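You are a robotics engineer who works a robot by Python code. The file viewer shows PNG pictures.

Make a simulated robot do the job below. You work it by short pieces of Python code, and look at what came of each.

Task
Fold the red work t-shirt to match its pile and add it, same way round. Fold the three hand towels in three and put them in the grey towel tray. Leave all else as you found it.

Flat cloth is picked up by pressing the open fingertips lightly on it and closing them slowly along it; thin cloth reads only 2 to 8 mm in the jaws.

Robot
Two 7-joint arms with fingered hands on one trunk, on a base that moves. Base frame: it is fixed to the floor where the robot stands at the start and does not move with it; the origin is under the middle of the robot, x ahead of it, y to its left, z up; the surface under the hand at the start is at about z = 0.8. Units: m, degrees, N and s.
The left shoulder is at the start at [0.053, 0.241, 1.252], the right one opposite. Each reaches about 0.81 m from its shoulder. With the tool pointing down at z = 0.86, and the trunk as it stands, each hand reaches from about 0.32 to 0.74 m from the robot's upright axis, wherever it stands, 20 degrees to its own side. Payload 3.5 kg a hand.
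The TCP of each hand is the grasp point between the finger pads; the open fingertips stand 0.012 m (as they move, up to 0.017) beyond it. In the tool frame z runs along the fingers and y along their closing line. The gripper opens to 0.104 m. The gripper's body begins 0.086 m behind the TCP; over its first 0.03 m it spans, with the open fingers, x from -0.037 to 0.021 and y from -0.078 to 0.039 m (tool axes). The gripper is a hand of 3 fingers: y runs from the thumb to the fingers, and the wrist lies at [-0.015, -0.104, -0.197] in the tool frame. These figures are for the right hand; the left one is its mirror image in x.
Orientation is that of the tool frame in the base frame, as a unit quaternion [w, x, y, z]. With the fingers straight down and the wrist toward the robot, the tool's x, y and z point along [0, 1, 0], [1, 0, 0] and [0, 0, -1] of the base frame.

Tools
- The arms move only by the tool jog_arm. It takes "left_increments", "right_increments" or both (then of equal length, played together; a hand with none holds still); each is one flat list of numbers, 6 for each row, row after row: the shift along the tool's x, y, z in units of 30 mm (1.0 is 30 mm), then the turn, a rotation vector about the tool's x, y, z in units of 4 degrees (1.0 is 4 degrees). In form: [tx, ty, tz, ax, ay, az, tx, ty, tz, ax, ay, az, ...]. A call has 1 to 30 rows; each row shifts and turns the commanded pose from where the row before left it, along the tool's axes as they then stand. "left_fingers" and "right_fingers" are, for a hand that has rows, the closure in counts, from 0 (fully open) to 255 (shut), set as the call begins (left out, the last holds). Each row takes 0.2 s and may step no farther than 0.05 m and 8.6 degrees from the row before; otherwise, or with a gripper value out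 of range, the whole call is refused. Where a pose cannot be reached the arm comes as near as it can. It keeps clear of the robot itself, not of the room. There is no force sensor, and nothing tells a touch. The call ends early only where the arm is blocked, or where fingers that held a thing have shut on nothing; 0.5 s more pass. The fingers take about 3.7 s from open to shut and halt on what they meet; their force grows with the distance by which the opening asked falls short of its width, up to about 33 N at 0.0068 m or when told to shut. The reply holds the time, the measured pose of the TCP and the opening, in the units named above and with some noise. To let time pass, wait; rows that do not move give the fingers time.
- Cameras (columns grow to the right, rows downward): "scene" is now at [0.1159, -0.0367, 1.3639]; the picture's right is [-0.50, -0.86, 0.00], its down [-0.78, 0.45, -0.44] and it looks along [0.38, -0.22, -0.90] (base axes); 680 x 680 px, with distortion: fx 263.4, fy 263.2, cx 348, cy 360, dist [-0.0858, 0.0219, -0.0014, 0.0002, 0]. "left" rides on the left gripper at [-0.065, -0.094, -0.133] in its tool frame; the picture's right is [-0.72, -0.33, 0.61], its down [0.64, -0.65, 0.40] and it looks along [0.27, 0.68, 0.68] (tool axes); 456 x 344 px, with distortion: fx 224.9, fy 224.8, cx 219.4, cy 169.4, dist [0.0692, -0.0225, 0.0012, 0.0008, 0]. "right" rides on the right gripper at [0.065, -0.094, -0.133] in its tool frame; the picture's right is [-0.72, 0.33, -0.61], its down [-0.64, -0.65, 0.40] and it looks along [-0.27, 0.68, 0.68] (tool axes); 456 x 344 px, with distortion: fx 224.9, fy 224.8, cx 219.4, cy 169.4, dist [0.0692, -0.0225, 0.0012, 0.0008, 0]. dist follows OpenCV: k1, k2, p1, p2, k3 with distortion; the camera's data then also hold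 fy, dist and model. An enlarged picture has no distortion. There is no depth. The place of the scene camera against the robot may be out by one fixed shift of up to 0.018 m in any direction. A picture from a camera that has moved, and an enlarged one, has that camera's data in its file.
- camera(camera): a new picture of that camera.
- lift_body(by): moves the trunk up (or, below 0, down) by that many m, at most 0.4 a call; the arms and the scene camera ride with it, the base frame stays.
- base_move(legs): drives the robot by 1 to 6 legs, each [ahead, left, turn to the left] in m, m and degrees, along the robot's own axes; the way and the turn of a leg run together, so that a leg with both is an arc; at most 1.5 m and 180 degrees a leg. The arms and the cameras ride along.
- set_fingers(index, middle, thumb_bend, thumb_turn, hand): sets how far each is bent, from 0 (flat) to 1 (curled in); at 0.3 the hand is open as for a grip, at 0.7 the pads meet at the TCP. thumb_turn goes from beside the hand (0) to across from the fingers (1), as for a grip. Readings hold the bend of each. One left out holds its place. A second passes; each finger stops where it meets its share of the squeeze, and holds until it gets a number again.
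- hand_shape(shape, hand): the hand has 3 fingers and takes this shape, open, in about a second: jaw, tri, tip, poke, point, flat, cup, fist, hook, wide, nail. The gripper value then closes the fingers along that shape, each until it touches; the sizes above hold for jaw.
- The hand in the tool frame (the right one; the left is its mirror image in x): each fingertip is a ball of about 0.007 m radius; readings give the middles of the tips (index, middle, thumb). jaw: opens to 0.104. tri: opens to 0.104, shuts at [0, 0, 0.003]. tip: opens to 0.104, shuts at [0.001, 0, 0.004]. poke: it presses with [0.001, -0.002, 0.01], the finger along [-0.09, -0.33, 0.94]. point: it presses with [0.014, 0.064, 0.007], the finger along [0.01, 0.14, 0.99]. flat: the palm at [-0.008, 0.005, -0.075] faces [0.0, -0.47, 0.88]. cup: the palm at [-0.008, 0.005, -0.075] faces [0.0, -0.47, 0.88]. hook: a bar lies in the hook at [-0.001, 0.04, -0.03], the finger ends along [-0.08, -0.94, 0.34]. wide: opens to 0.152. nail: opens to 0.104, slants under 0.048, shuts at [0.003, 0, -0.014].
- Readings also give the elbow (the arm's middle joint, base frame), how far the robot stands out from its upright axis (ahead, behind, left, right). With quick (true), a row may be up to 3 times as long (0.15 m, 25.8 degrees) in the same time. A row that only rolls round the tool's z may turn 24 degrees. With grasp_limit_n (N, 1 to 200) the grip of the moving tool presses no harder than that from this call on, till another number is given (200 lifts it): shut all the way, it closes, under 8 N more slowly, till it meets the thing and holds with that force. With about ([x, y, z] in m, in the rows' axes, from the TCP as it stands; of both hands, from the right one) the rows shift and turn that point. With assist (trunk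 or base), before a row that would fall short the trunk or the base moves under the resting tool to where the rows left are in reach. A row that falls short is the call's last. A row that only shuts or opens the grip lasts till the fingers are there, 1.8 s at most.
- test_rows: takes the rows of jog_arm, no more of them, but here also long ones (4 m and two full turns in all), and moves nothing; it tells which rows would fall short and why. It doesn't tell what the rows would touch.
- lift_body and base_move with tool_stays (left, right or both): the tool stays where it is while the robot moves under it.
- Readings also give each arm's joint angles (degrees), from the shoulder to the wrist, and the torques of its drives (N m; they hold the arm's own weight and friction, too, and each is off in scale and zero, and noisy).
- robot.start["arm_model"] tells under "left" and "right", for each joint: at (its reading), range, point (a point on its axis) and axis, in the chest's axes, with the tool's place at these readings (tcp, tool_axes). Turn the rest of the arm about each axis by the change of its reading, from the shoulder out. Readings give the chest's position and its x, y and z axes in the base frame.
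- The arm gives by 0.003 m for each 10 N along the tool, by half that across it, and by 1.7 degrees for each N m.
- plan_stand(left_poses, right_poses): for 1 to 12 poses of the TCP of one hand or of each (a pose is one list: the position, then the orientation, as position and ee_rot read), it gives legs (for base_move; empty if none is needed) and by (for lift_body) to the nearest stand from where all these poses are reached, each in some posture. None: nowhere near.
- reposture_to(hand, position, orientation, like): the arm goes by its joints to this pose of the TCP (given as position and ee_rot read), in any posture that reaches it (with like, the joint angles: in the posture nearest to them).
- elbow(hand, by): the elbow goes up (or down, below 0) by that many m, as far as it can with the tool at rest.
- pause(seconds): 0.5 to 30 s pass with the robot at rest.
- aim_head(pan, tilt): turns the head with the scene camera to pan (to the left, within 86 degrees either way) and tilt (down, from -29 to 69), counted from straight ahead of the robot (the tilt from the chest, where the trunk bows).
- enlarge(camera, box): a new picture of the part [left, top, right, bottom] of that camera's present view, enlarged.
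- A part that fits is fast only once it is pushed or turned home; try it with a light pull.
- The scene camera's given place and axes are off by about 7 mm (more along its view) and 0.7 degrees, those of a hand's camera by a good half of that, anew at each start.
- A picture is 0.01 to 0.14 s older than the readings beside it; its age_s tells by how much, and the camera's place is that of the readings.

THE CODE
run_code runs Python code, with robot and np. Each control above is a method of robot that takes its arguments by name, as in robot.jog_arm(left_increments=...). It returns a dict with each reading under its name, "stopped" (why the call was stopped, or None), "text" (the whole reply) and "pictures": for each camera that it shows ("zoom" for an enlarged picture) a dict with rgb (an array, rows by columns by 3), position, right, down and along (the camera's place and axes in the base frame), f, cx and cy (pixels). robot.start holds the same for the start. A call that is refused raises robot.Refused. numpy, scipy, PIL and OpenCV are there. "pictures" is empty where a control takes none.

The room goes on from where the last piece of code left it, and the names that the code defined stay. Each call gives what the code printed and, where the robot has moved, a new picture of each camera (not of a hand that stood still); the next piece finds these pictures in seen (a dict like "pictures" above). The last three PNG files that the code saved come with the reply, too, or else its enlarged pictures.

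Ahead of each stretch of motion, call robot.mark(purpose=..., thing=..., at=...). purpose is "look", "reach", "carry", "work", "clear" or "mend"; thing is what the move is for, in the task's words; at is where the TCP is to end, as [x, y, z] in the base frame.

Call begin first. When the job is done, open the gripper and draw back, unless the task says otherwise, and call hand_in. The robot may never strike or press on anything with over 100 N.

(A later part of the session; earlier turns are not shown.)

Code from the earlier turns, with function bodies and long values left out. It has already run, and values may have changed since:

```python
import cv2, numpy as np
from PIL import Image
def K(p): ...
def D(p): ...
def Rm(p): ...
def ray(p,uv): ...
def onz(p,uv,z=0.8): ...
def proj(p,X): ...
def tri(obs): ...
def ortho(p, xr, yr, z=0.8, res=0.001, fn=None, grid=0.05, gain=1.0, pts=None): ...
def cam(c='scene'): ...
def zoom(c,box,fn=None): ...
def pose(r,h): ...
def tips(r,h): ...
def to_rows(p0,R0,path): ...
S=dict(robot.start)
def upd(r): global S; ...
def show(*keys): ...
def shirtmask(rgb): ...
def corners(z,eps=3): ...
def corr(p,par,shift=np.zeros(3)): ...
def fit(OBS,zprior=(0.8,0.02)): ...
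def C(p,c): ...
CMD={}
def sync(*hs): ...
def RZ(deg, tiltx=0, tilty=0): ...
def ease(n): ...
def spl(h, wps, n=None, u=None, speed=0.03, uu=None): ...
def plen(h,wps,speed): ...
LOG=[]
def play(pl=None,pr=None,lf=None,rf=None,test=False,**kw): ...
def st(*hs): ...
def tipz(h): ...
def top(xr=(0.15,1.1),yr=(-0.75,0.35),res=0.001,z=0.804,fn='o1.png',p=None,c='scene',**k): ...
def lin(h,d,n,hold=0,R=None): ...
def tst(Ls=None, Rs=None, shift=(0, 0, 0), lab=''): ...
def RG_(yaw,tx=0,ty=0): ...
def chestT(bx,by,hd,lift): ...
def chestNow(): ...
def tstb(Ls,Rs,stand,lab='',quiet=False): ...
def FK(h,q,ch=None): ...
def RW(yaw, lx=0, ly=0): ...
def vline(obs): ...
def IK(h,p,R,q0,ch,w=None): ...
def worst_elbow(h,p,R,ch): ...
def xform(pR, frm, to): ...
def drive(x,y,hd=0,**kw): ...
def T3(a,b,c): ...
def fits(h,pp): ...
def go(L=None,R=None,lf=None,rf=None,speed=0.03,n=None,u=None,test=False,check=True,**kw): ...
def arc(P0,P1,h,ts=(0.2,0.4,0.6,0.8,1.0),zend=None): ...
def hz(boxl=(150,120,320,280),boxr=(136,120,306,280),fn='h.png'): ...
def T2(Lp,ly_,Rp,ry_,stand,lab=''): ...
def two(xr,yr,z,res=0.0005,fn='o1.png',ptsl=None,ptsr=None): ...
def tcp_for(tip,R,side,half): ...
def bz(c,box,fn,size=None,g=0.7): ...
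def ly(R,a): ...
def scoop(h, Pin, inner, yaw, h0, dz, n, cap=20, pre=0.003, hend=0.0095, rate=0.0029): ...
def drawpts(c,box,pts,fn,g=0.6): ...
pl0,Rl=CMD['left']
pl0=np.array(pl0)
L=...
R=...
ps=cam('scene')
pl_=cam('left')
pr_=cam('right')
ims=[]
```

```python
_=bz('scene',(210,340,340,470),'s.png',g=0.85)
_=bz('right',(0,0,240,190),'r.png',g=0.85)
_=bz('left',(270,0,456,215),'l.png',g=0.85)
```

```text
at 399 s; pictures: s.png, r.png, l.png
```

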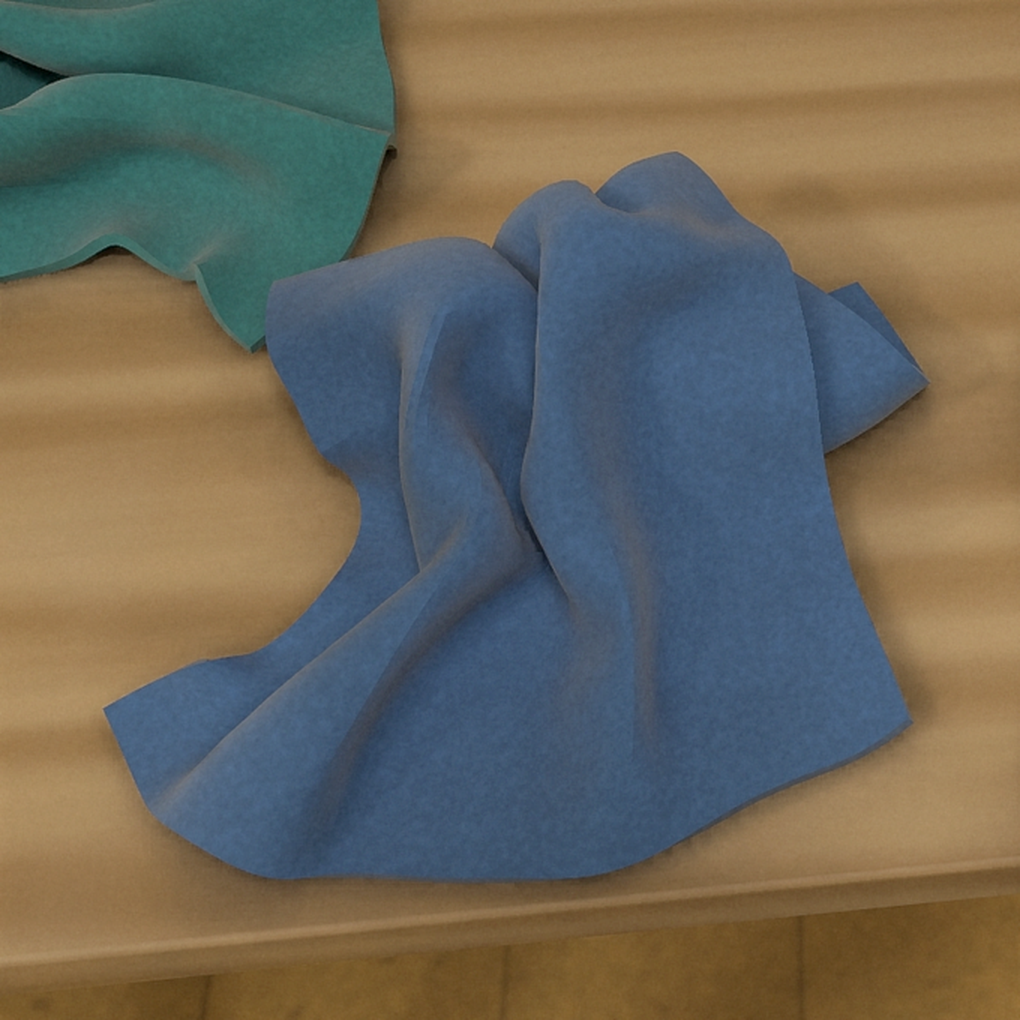

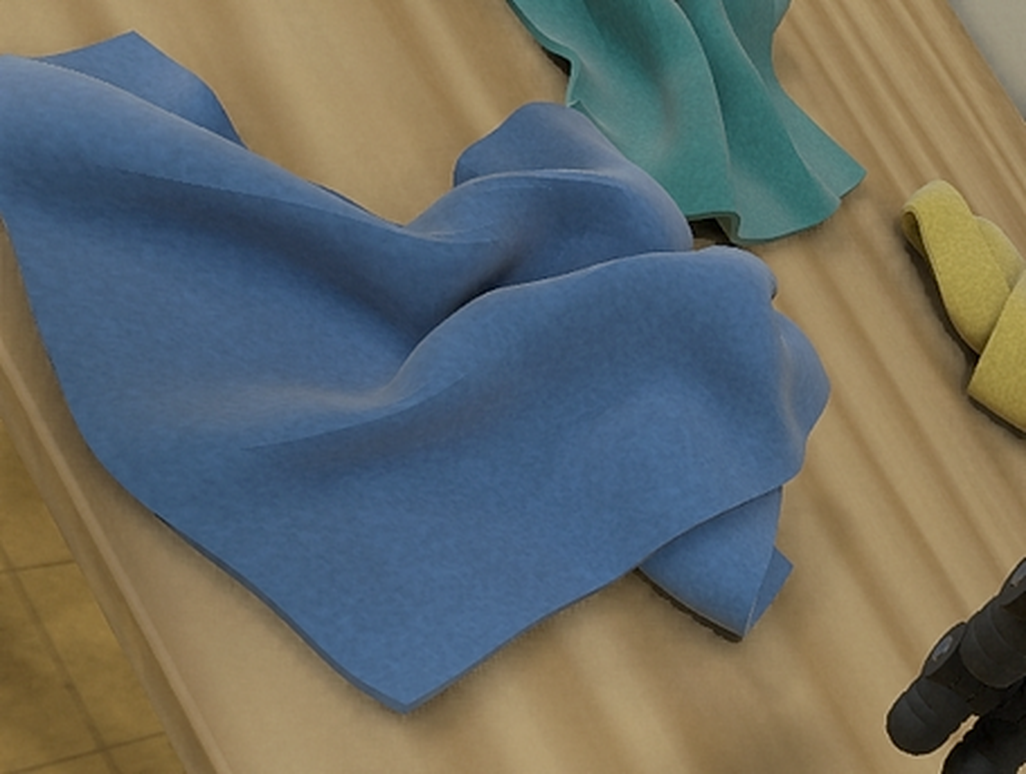

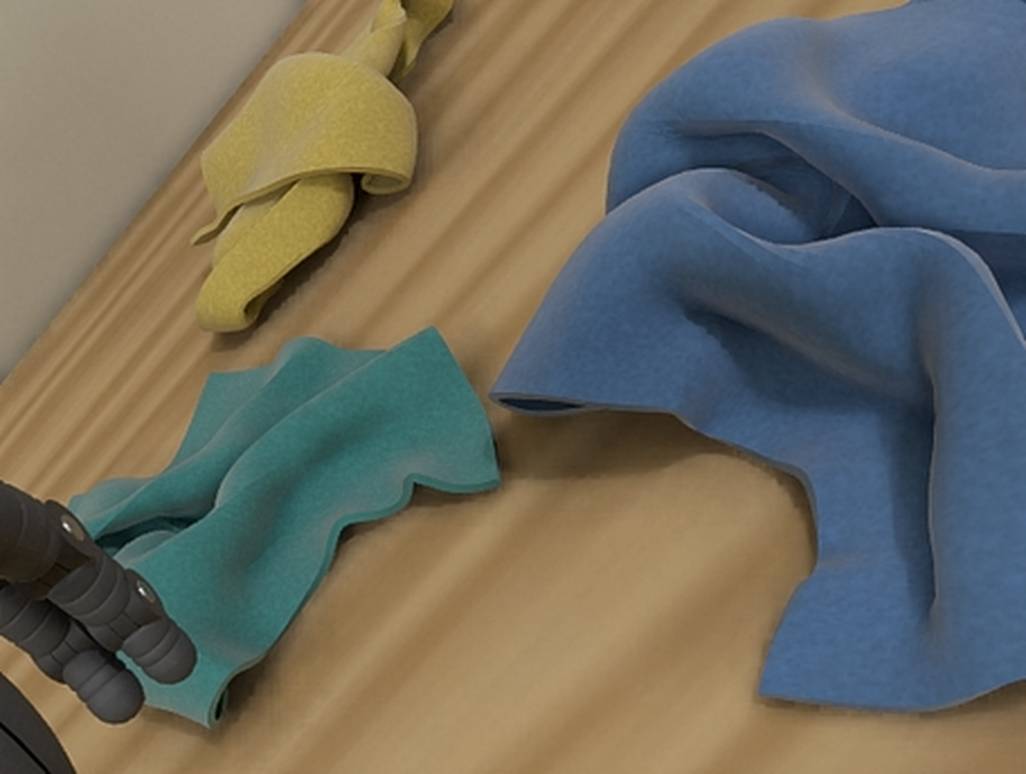

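```python
zg=bz('scene',(165,305,275,400),'s.png',g=0.85)
zy=bz('scene',(243,260,348,345),'s2.png',g=0.85)
```

```text
at 399 s; pictures: s.png, s2.png
```

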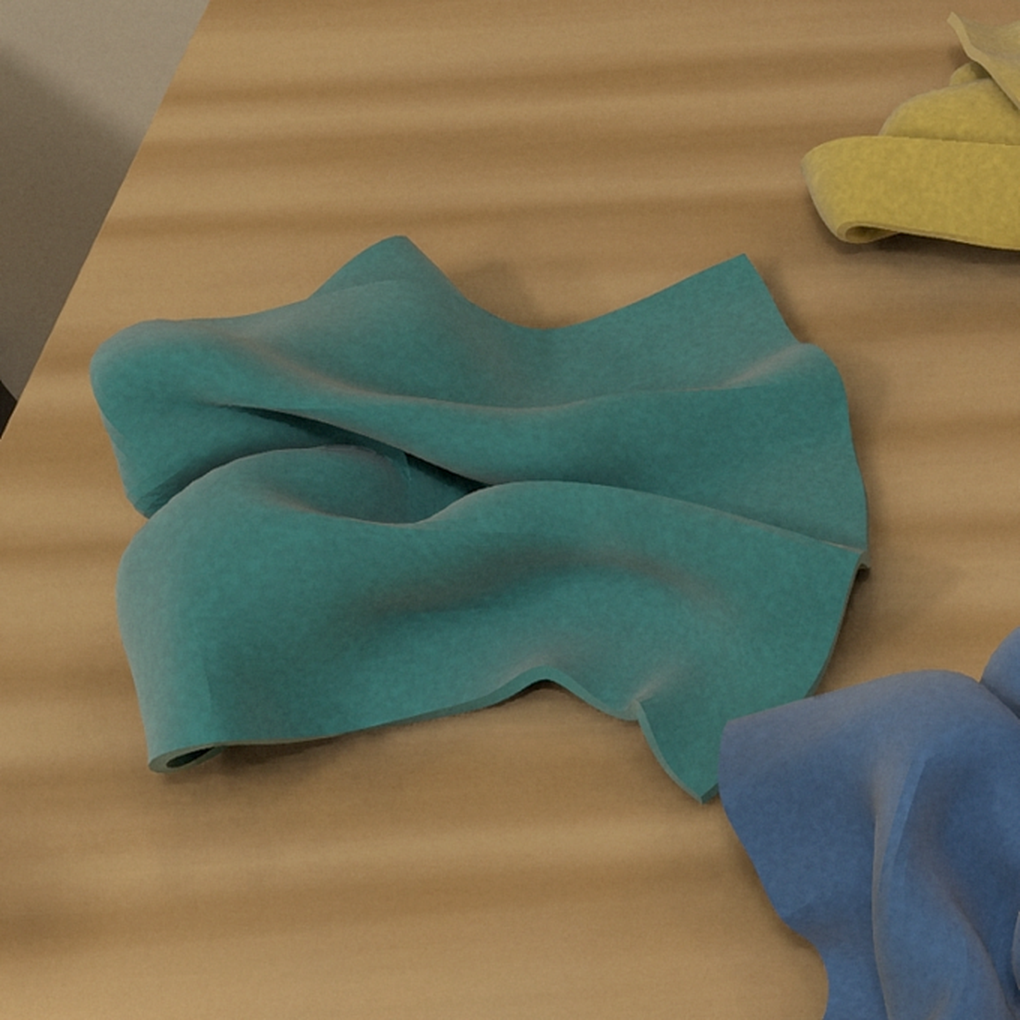

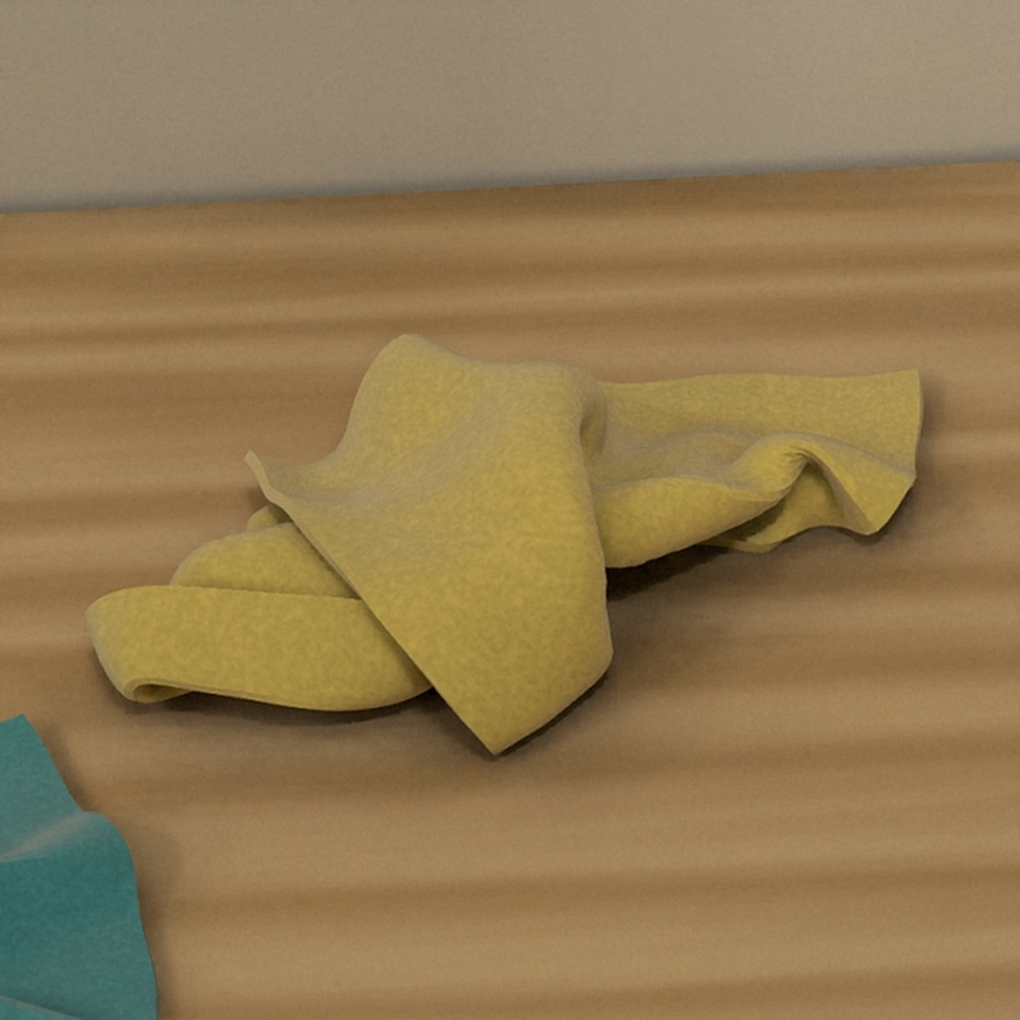

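```python
zb=zoom('scene',(210,340,340,470))
top((0.26,0.58),(0.2,0.52),0.00035,0.804,'o1.png',zb,'scene')
zr=zoom('right',(0,0,240,190)); top((0.26,0.58),(0.2,0.52),0.00035,0.804,'o2.png',zr,'right')
```

```text
at 399 s; pictures: o1.png, o2.png
```

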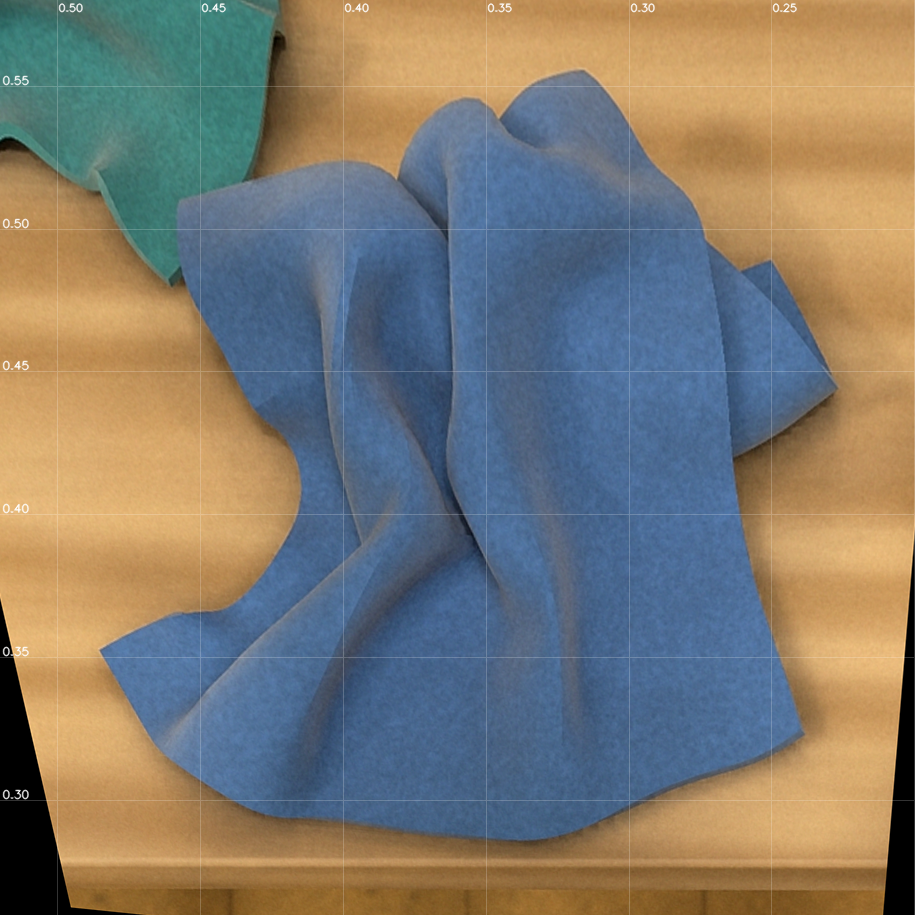

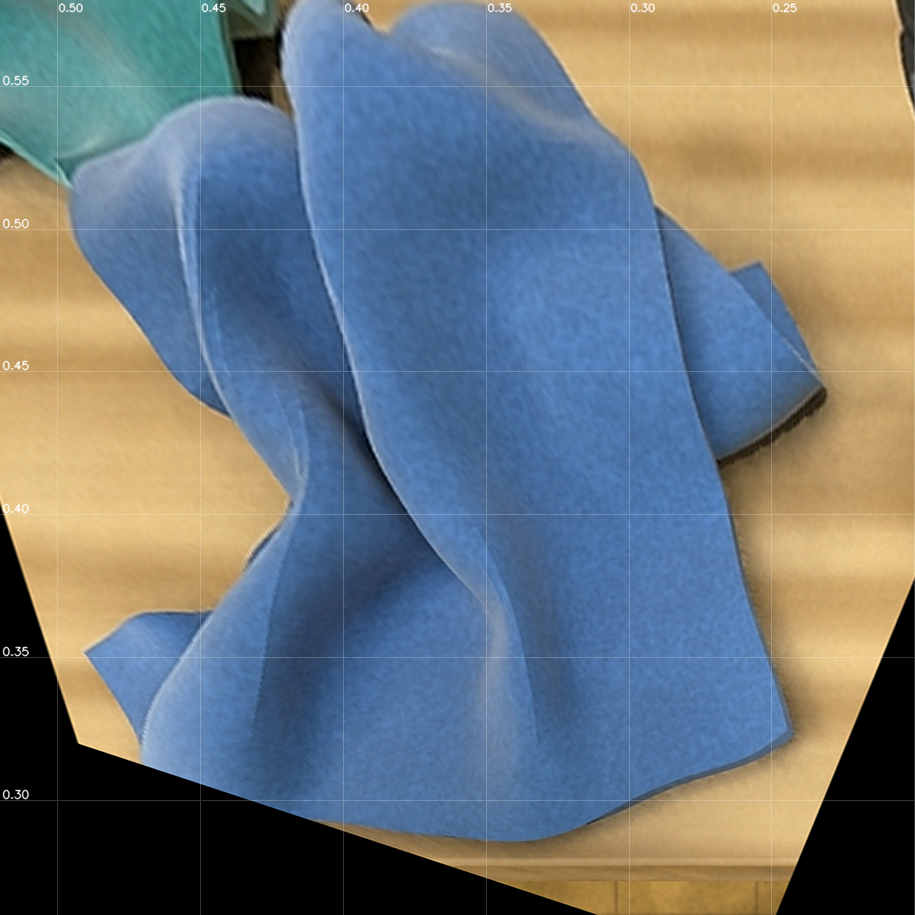

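```python
robot.mark(purpose='reach',thing='blue hand towel',at=[0.336,0.478,0.81])
Rl=RG_(-58,-3); Rr=RG_(20,-3)
L=[((0.340,0.50,0.875),RG_(-50,-3)),((0.336,0.479,0.835),Rl),((0.336,0.4785,0.8102),Rl)]
R=[((0.320,0.235,0.875),RG_(22,-2)),((0.3175,0.260,0.835),Rr),((0.3175,0.2605,0.8102),Rr)]
go(L=L,R=R,lf=168,rf=168,n=10,u=[0,0.55,0.83,1])
st(); hz()
```

```text
TEST: every row is in reach
["left joints allow a turn about the tool's z of: [170.0, 0.0]", "right joints allow a turn about the tool's z of: [50.0, -180.0]"]
left pos [0.3356 0.479  0.8143] err mm [-0.4  0.5  4.1] rot err [ 0.3  0.2 -0.2] w 0.0347 bend [0.56, 0.57, 0.57, 1.0]
   tips [[0.3437, 0.4553, 0.8126], [0.358, 0.4633, 0.8118], [0.3219, 0.5009, 0.8098]]
   q [48.9, 67.7, -82.0, 102.1, 93.2, -23.0, -40.9] tau [3.92, 4.1, 2.34, 1.3, -0.09, 0.06, 0.0]
right pos [0.3172 0.262  0.8143] err mm [-0.3  1.5  4.1] rot err [-0.1  0.  -0.1] w 0.0358 bend [0.57, 0.56, 0.56, 1.0]
   tips [[0.3396, 0.2762, 0.8128], [0.3446, 0.2607, 0.8128], [0.2948, 0.2519, 0.809]]
   q [34.6, 11.9, -76.4, 102.2, -4.3, -75.1, 60.7] tau [3.89, -1.03, 1.83, 2.89, 0.12, -0.02, -0.05]
at 402 s; pictures: scene, right, left, h.png
```

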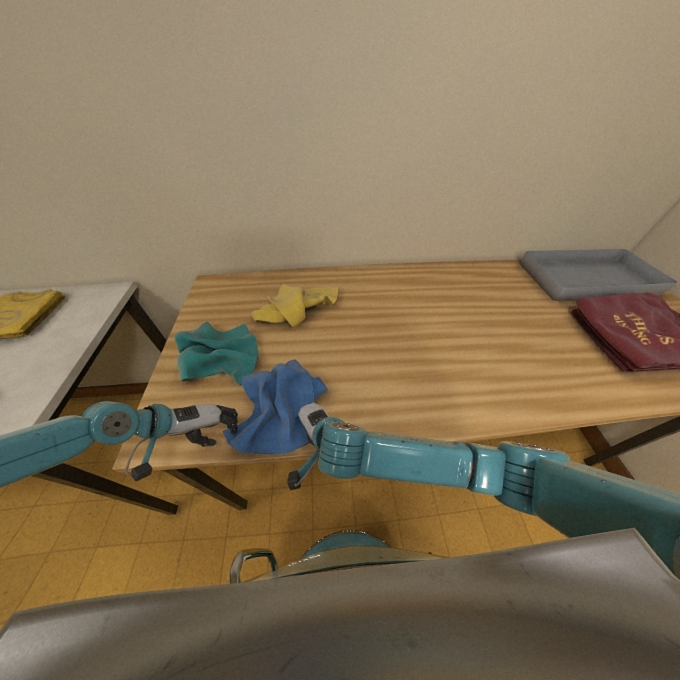

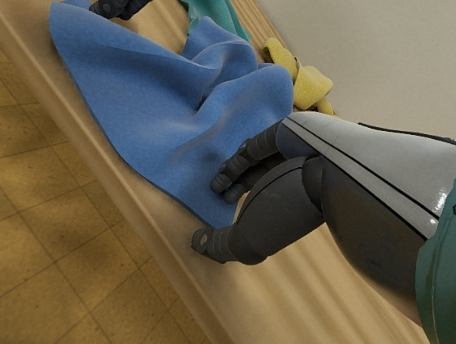

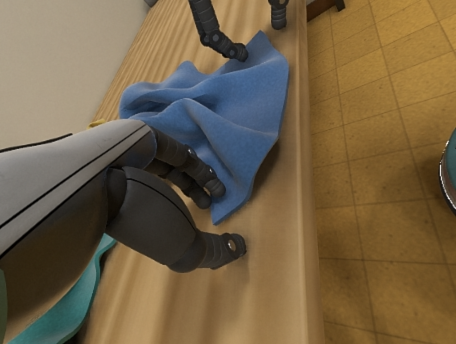

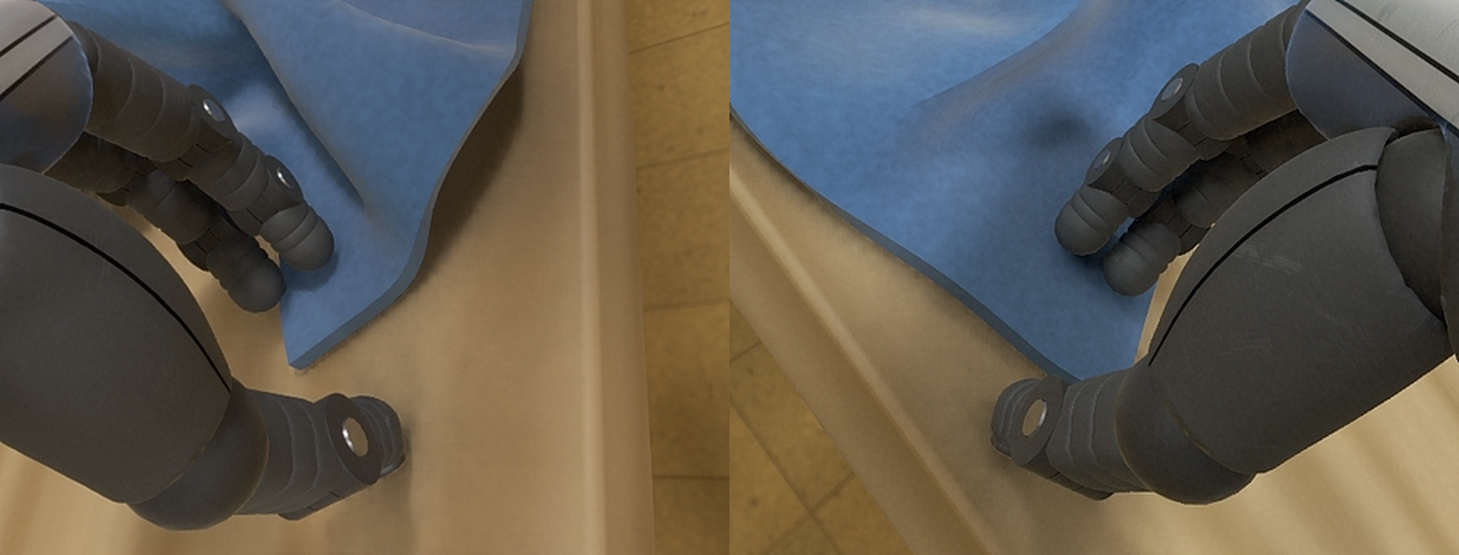

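```python
def scoop2(h,inner,yaw0,yaw1,dz,n=9,cap=14,pre=0.0025,hend=0.009,rate=0.0029):
    t=tips(S,h); F=(t[0]+t[1])/2; Pin=F if inner=='f' else t[2]; h0=np.linalg.norm(F-t[2])/2
    out=[]; sgn=1 if inner=='t' else -1
    for i in range(n):
        hh=max(hend,h0-rate*(i+1)); th=min(cap,np.degrees(np.arcsin(min(1,dz/(2*hh)))))
        R_=RG_(yaw0+(yaw1-yaw0)*min(1,(i+1)/3),sgn*th); out.append((tcp_for(Pin,R_,inner,hh)-[0,0,pre],R_))
    return out
robot.mark(purpose='work',thing='blue hand towel (pinch two corners)',at=[0.345,0.467,0.814])
play(scoop2('left','f',-58,-46,0.005),scoop2('right','f',20,20,0.005),lf=255,rf=255); st()
pl0,Rl=CMD['left']; pr0,Rr=CMD['right']
robot.mark(purpose='carry',thing='blue hand towel',at=[0.42,0.30,1.2])
go(L=[(np.array(pl0)+[0.004,0.004,0.05],RG_(-38,-8))],R=[(np.array(pr0)+[0.004,-0.004,0.05],RG_(18,-8))],n=4)
hz(); st()
```

```text
["left joints allow a turn about the tool's z of: [0.0, 0.0]", "right joints allow a turn about the tool's z of: [50.0, -90.0]"]
left pos [0.3438 0.4671 0.815 ] err mm [-0.4  0.9  4.3] rot err [0.  0.2 0.2] w 0.0 bend [0.69, 0.71, 0.7, 1.0]
   tips [[0.3435, 0.4597, 0.8107], [0.3538, 0.4736, 0.8108], [0.3413, 0.4712, 0.81]]
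   q [47.2, 69.3, -88.2, 104.3, 73.6, -1.6, -15.6] tau [3.07, 3.76, 2.27, 1.03, 0.15, -0.09, 0.02]
right pos [0.3317 0.267  0.8154] err mm [-1.4  1.9  4.1] rot err [-0.   0.1 -0.4] w 0.0 bend [0.7, 0.71, 0.7, 1.0]
   tips [[0.3323, 0.2752, 0.8125], [0.3369, 0.2573, 0.8111], [0.3255, 0.2645, 0.8091]]
   q [32.6, 13.6, -79.3, 101.3, -17.8, -67.9, 67.5] tau [3.68, -0.7, 2.46, 2.33, -0.06, -0.1, -0.12]
TEST: every row is in reach
["left joints allow a turn about the tool's z of: [0.0, -130.0]", "right joints allow a turn about the tool's z of: [50.0, -230.0]"]
left pos [0.3472 0.4713 0.8609] err mm [-1.   1.1  0.2] rot err [ 0.  -0.2  0.1] w 0.0 bend [0.7, 0.71, 0.72, 1.0]
   tips [[0.3451, 0.4625, 0.8574], [0.358, 0.4776, 0.8574], [0.3456, 0.4741, 0.8598]]
   q [23.6, 70.2, -51.6, 116.3, 48.1, -25.8, 12.4] tau [4.63, 6.36, 4.78, 2.79, 0.15, 0.57, 0.11]
right pos [0.3375 0.2614 0.8603] err mm [ 0.4  0.3 -1. ] rot err [-0.  -0.  -0.1] w 0.0 bend [0.7, 0.71, 0.72, 1.0]
   tips [[0.3403, 0.2689, 0.8566], [0.3441, 0.2505, 0.8572], [0.3365, 0.2607, 0.8595]]
   q [36.4, 12.0, -74.2, 107.8, -6.4, -79.7, 60.7] tau [6.58, -2.42, 3.75, 4.49, -0.37, 0.38, 0.0]
at 406 s; pictures: scene, right, left, h.png
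```

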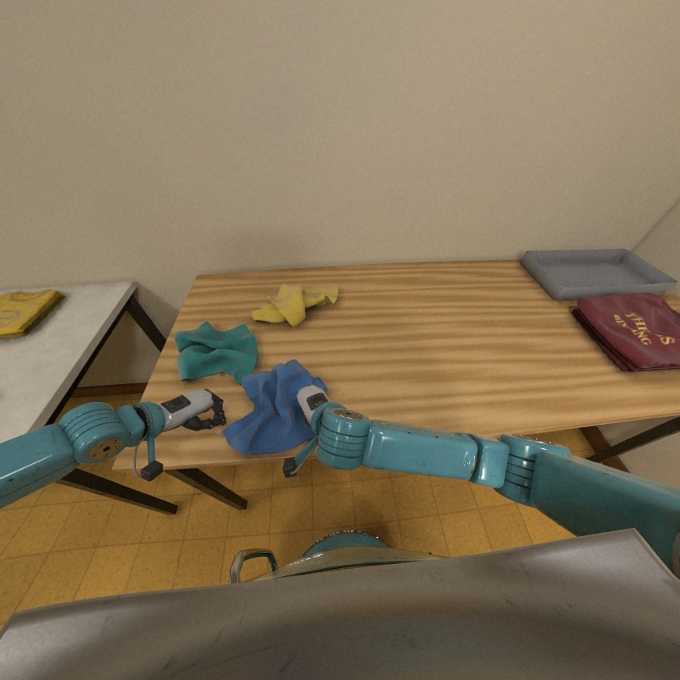

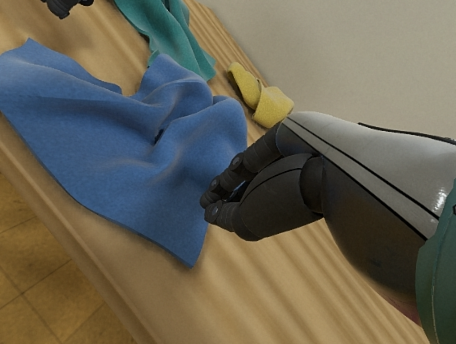

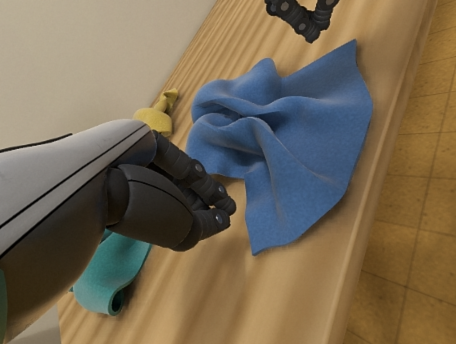

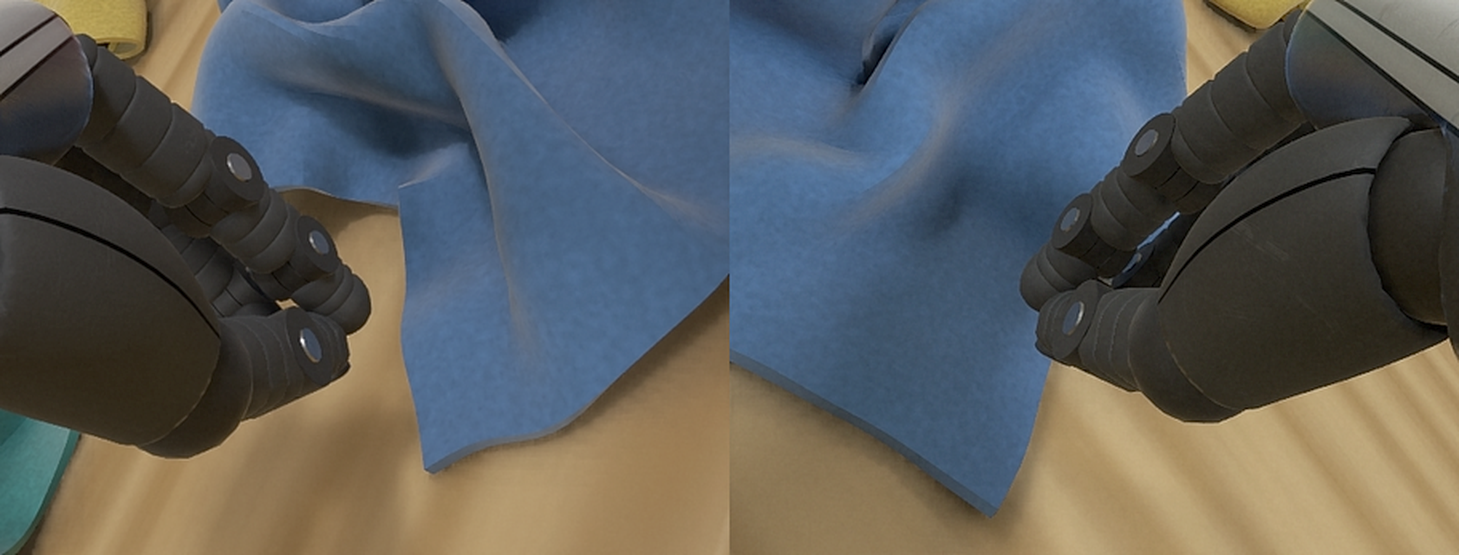

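```python
zl=zoom('left',(200,50,400,270)); zr=zoom('right',(0,20,260,290))
top((0.26,0.48),(0.33,0.52),0.0003,0.805,'/tmp/a.jpg',zl,'left'); top((0.26,0.48),(0.2,0.39),0.0003,0.805,'/tmp/b.jpg',zr,'right')
A=Image.open('/tmp/a.jpg');B=Image.open('/tmp/b.jpg'); W=Image.new('RGB',(A.width+B.width,A.height)); W.paste(A,(0,0)); W.paste(B,(A.width,0)); W.save('o1.png')
for l in LOG[-2:]: print(l['left_fingertips'],l['right_fingertips'])
```

```text
[[-0.0054, 0.0038, 0.0055], [0.0117, 0.0011, 0.0047], [0.001, -0.0059, 0.0036]] [[0.0075, 0.0025, 0.0037], [-0.0109, 0.0003, 0.0045], [-0.0002, -0.0081, 0.0043]]
[[-0.0082, 0.0031, 0.0041], [0.0116, 0.004, 0.0042], [0.0012, -0.0031, 0.0006]] [[0.0063, 0.0043, 0.0045], [-0.0124, 0.0023, 0.0035], [-0.0003, -0.0013, 0.0006]]
at 406 s; pictures: o1.png
```

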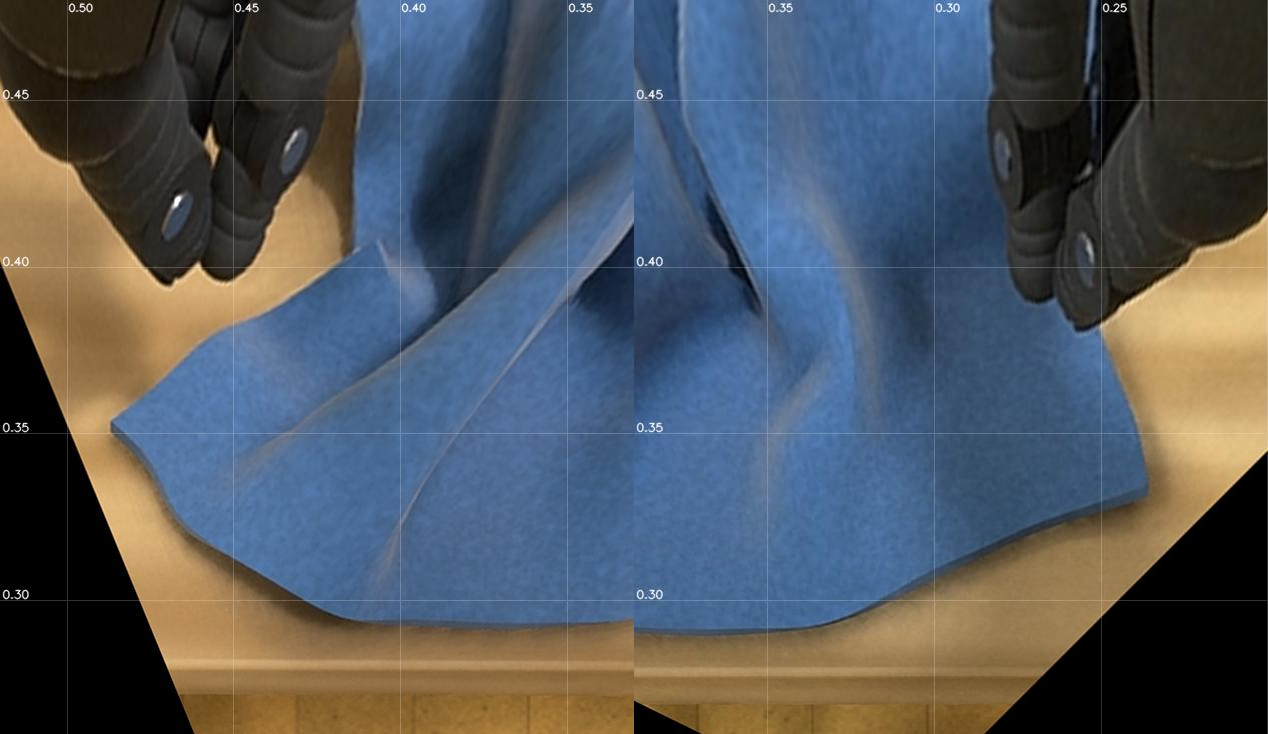

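```python
robot.mark(purpose='mend',thing='blue hand towel (pinch again)',at=[0.363,0.441,0.813])
Rl=RG_(-52); Rr=RG_(16)
L=[((0.358,0.448,0.85),RG_(-48,-2)),((0.363,0.441,0.832),Rl),((0.363,0.441,0.813),Rl)]
R=[((0.360,0.266,0.85),RG_(16,-2)),((0.367,0.268,0.832),Rr),((0.367,0.268,0.813),Rr)]
go(L=L,R=R,lf=130,rf=130,n=10,u=[0,0.5,0.8,1])
st(); hz((130,100,330,300),(126,100,326,300),'h0.png')
play(pl=lin('left',Rl.apply([0,1,0])*[0.018,0.018,0],9,2),pr=lin('right',Rr.apply([0,1,0])*[0.018,0.018,0],9,2),lf=255,rf=255)
st(); hz((130,100,330,300),(126,100,326,300),'h.png')
```

```text
TEST: every row is in reach
["left joints allow a turn about the tool's z of: [170.0, -150.0]", "right joints allow a turn about the tool's z of: [40.0, -130.0]"]
left pos [0.3623 0.4417 0.8152] err mm [-0.7  0.7  2.2] rot err [-0.2  0.  -0.1] w 0.0517 bend [0.5, 0.5, 0.5, 1.0]
   tips [[0.378, 0.4111, 0.8112], [0.3911, 0.4227, 0.8115], [0.3413, 0.4685, 0.8112]]
   q [36.1, 57.9, -61.2, 102.3, 67.3, -35.8, -16.7] tau [5.34, 4.43, 3.78, 2.58, 0.14, 0.21, 0.1]
right pos [0.3673 0.2683 0.815 ] err mm [0.3 0.3 2. ] rot err [-0.1 -0.2 -0. ] w 0.0513 bend [0.5, 0.5, 0.5, 1.0]
   tips [[0.3961, 0.2822, 0.8117], [0.4022, 0.2675, 0.8119], [0.3347, 0.2585, 0.8098]]
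   q [39.0, 6.4, -71.6, 90.9, 1.6, -74.2, 58.3] tau [5.04, -2.85, 1.99, 2.81, -0.05, 0.25, -0.01]
["left joints allow a turn about the tool's z of: [170.0, -150.0]", "right joints allow a turn about the tool's z of: [40.0, -110.0]"]
left pos [0.3731 0.4274 0.8147] err mm [-1.   0.6  1.7] rot err [-0.3 -0.1 -0.1] w 0.0 bend [0.71, 0.72, 0.64, 1.0]
   tips [[0.3697, 0.4232, 0.8102], [0.3814, 0.4327, 0.8121], [0.364, 0.4369, 0.8122]]
   q [37.5, 54.8, -61.2, 100.6, 65.7, -37.4, -15.4] tau [5.14, 4.35, 4.01, 2.53, 0.33, 0.41, 0.02]
right pos [0.3843 0.2744 0.8146] err mm [0.  1.4 1.6] rot err [ 0.  -0.  -0.1] w 0.0005 bend [0.71, 0.72, 0.63, 1.0]
   tips [[0.3829, 0.2799, 0.812], [0.3875, 0.2647, 0.8112], [0.3708, 0.2686, 0.8124]]
   q [40.5, 4.6, -70.6, 86.5, 3.1, -71.9, 56.9] tau [5.31, -1.18, 2.43, 2.69, -0.2, -0.04, -0.06]
at 412 s; pictures: scene, right, left, h0.png, h.png
```

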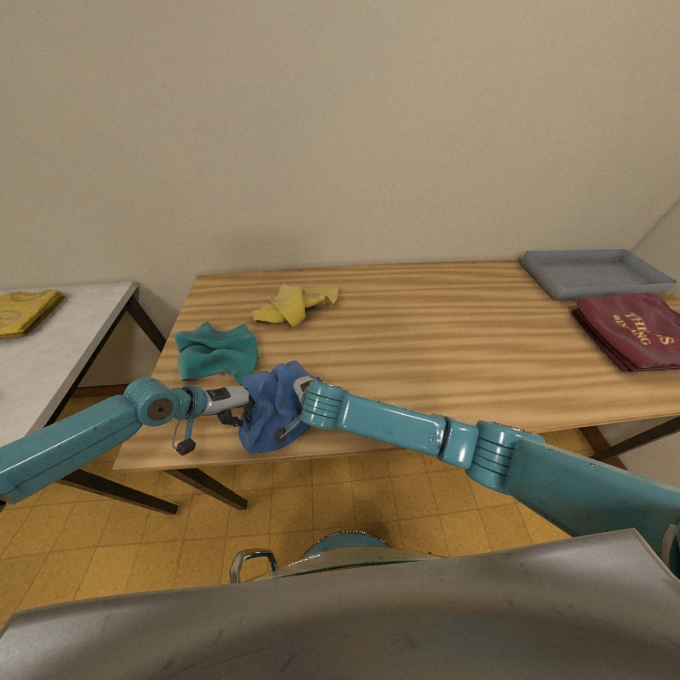

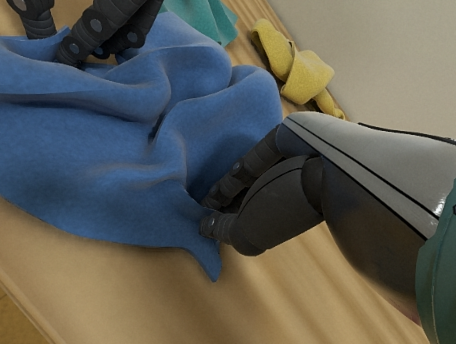

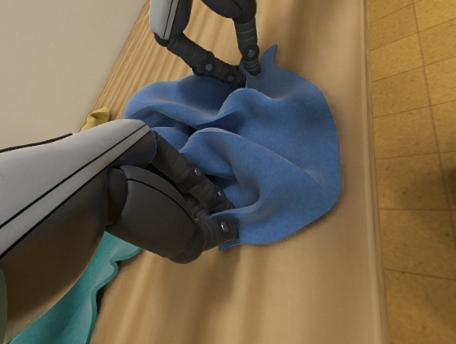

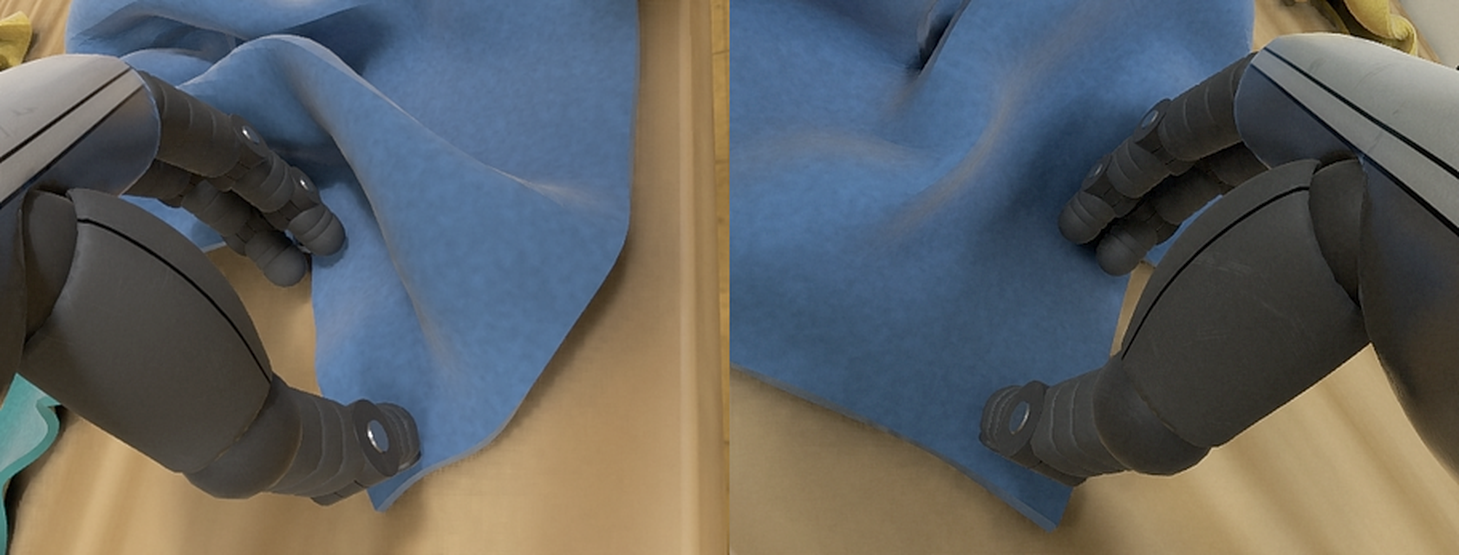

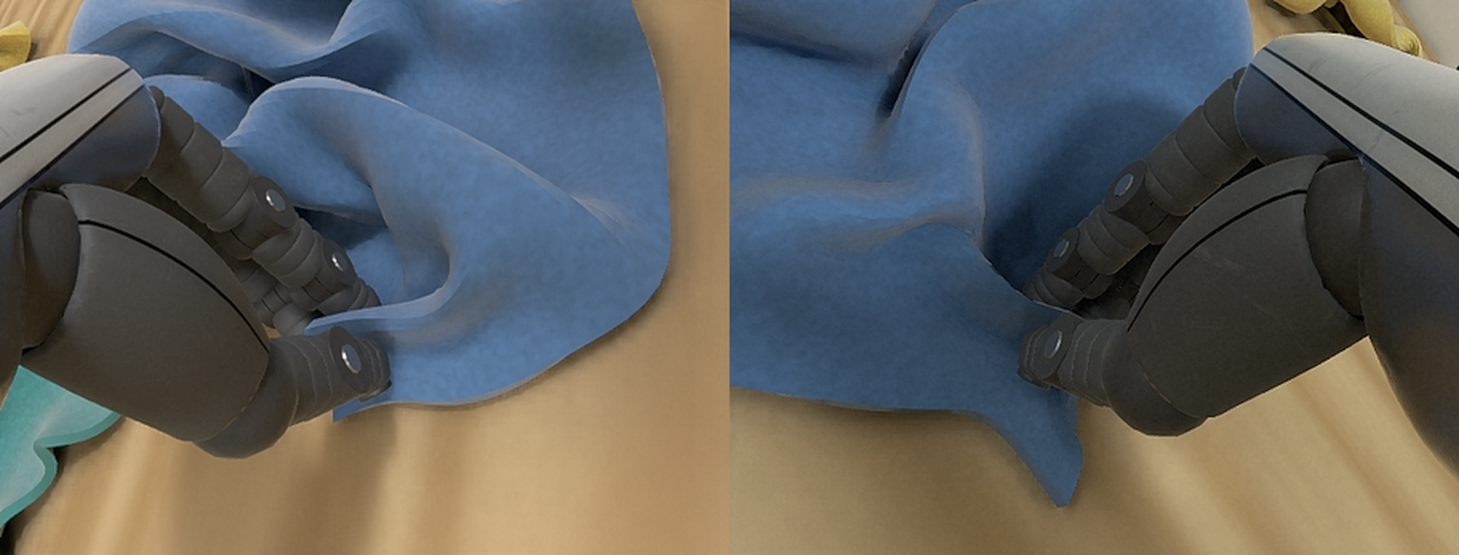

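```python
robot.mark(purpose='carry',thing='blue hand towel',at=[0.52,0.32,1.22])
L=[((0.385,0.445,0.92),RW(-38,0,-5)),((0.43,0.43,1.06),RW(-25,0,-20)),((0.50,0.36,1.19),RW(-15,0,-38)),((0.53,0.32,1.22),RW(-12,0,-42))]
R=[((0.392,0.245,0.92),RW(16,0,-5)),((0.43,0.20,1.06),RW(14,0,-20)),((0.50,0.122,1.19),RW(12,0,-38)),((0.53,0.08,1.22),RW(12,0,-42))]
go(L=L,R=R,speed=0.032)
st()
```

```text
TEST: every row is in reach
["left joints allow a turn about the tool's z of: [230.0, -100.0]", "right joints allow a turn about the tool's z of: [100.0, -220.0]"]
left pos [0.5288 0.3212 1.2204] err mm [-1.2  1.2  0.4] rot err [-0.   0.2  0. ] w 0.0 bend [0.71, 0.71, 0.65, 1.0]
   tips [[0.5319, 0.3158, 1.2171], [0.5335, 0.3313, 1.2195], [0.5211, 0.3256, 1.2104]]
   q [67.5, 28.5, -47.7, 118.0, 8.8, -79.6, 43.1] tau [8.9, -0.21, 4.8, 2.32, -0.59, 0.56, 0.17]
right pos [0.5301 0.0798 1.2192] err mm [ 0.1 -0.2 -0.8] rot err [-0.2 -0.1 -0.2] w 0.0 bend [0.71, 0.71, 0.65, 1.0]
   tips [[0.5311, 0.0854, 1.2166], [0.5355, 0.0693, 1.2178], [0.5235, 0.0762, 1.2095]]
   q [65.8, 31.7, -45.2, 118.7, 11.4, -76.4, 41.5] tau [9.88, 0.61, 5.8, 2.31, -0.64, 0.51, 0.1]
at 416 s; pictures: scene, right, left
```

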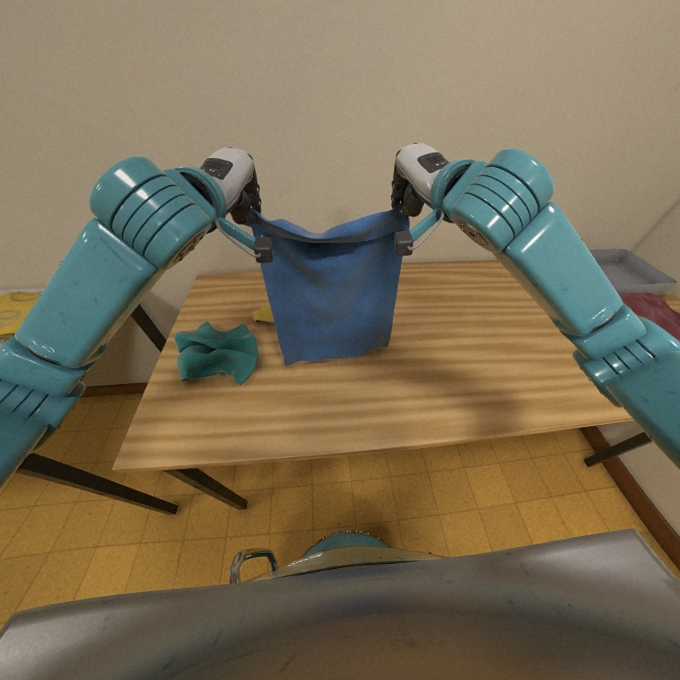

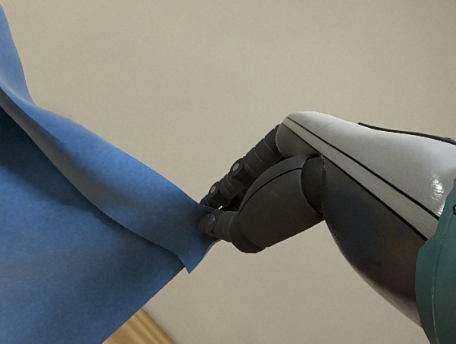

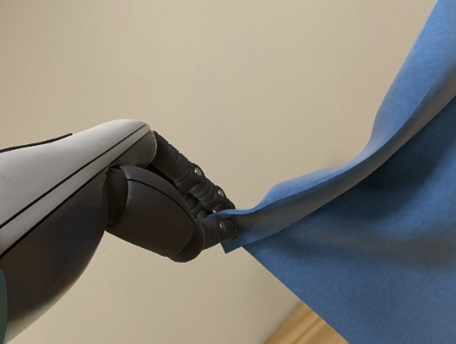

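```python
z=bz('scene',(230,190,430,390),'s.png',g=0.85)
zc=C(z,'scene')
```

```text
at 418 s; pictures: s.png
```

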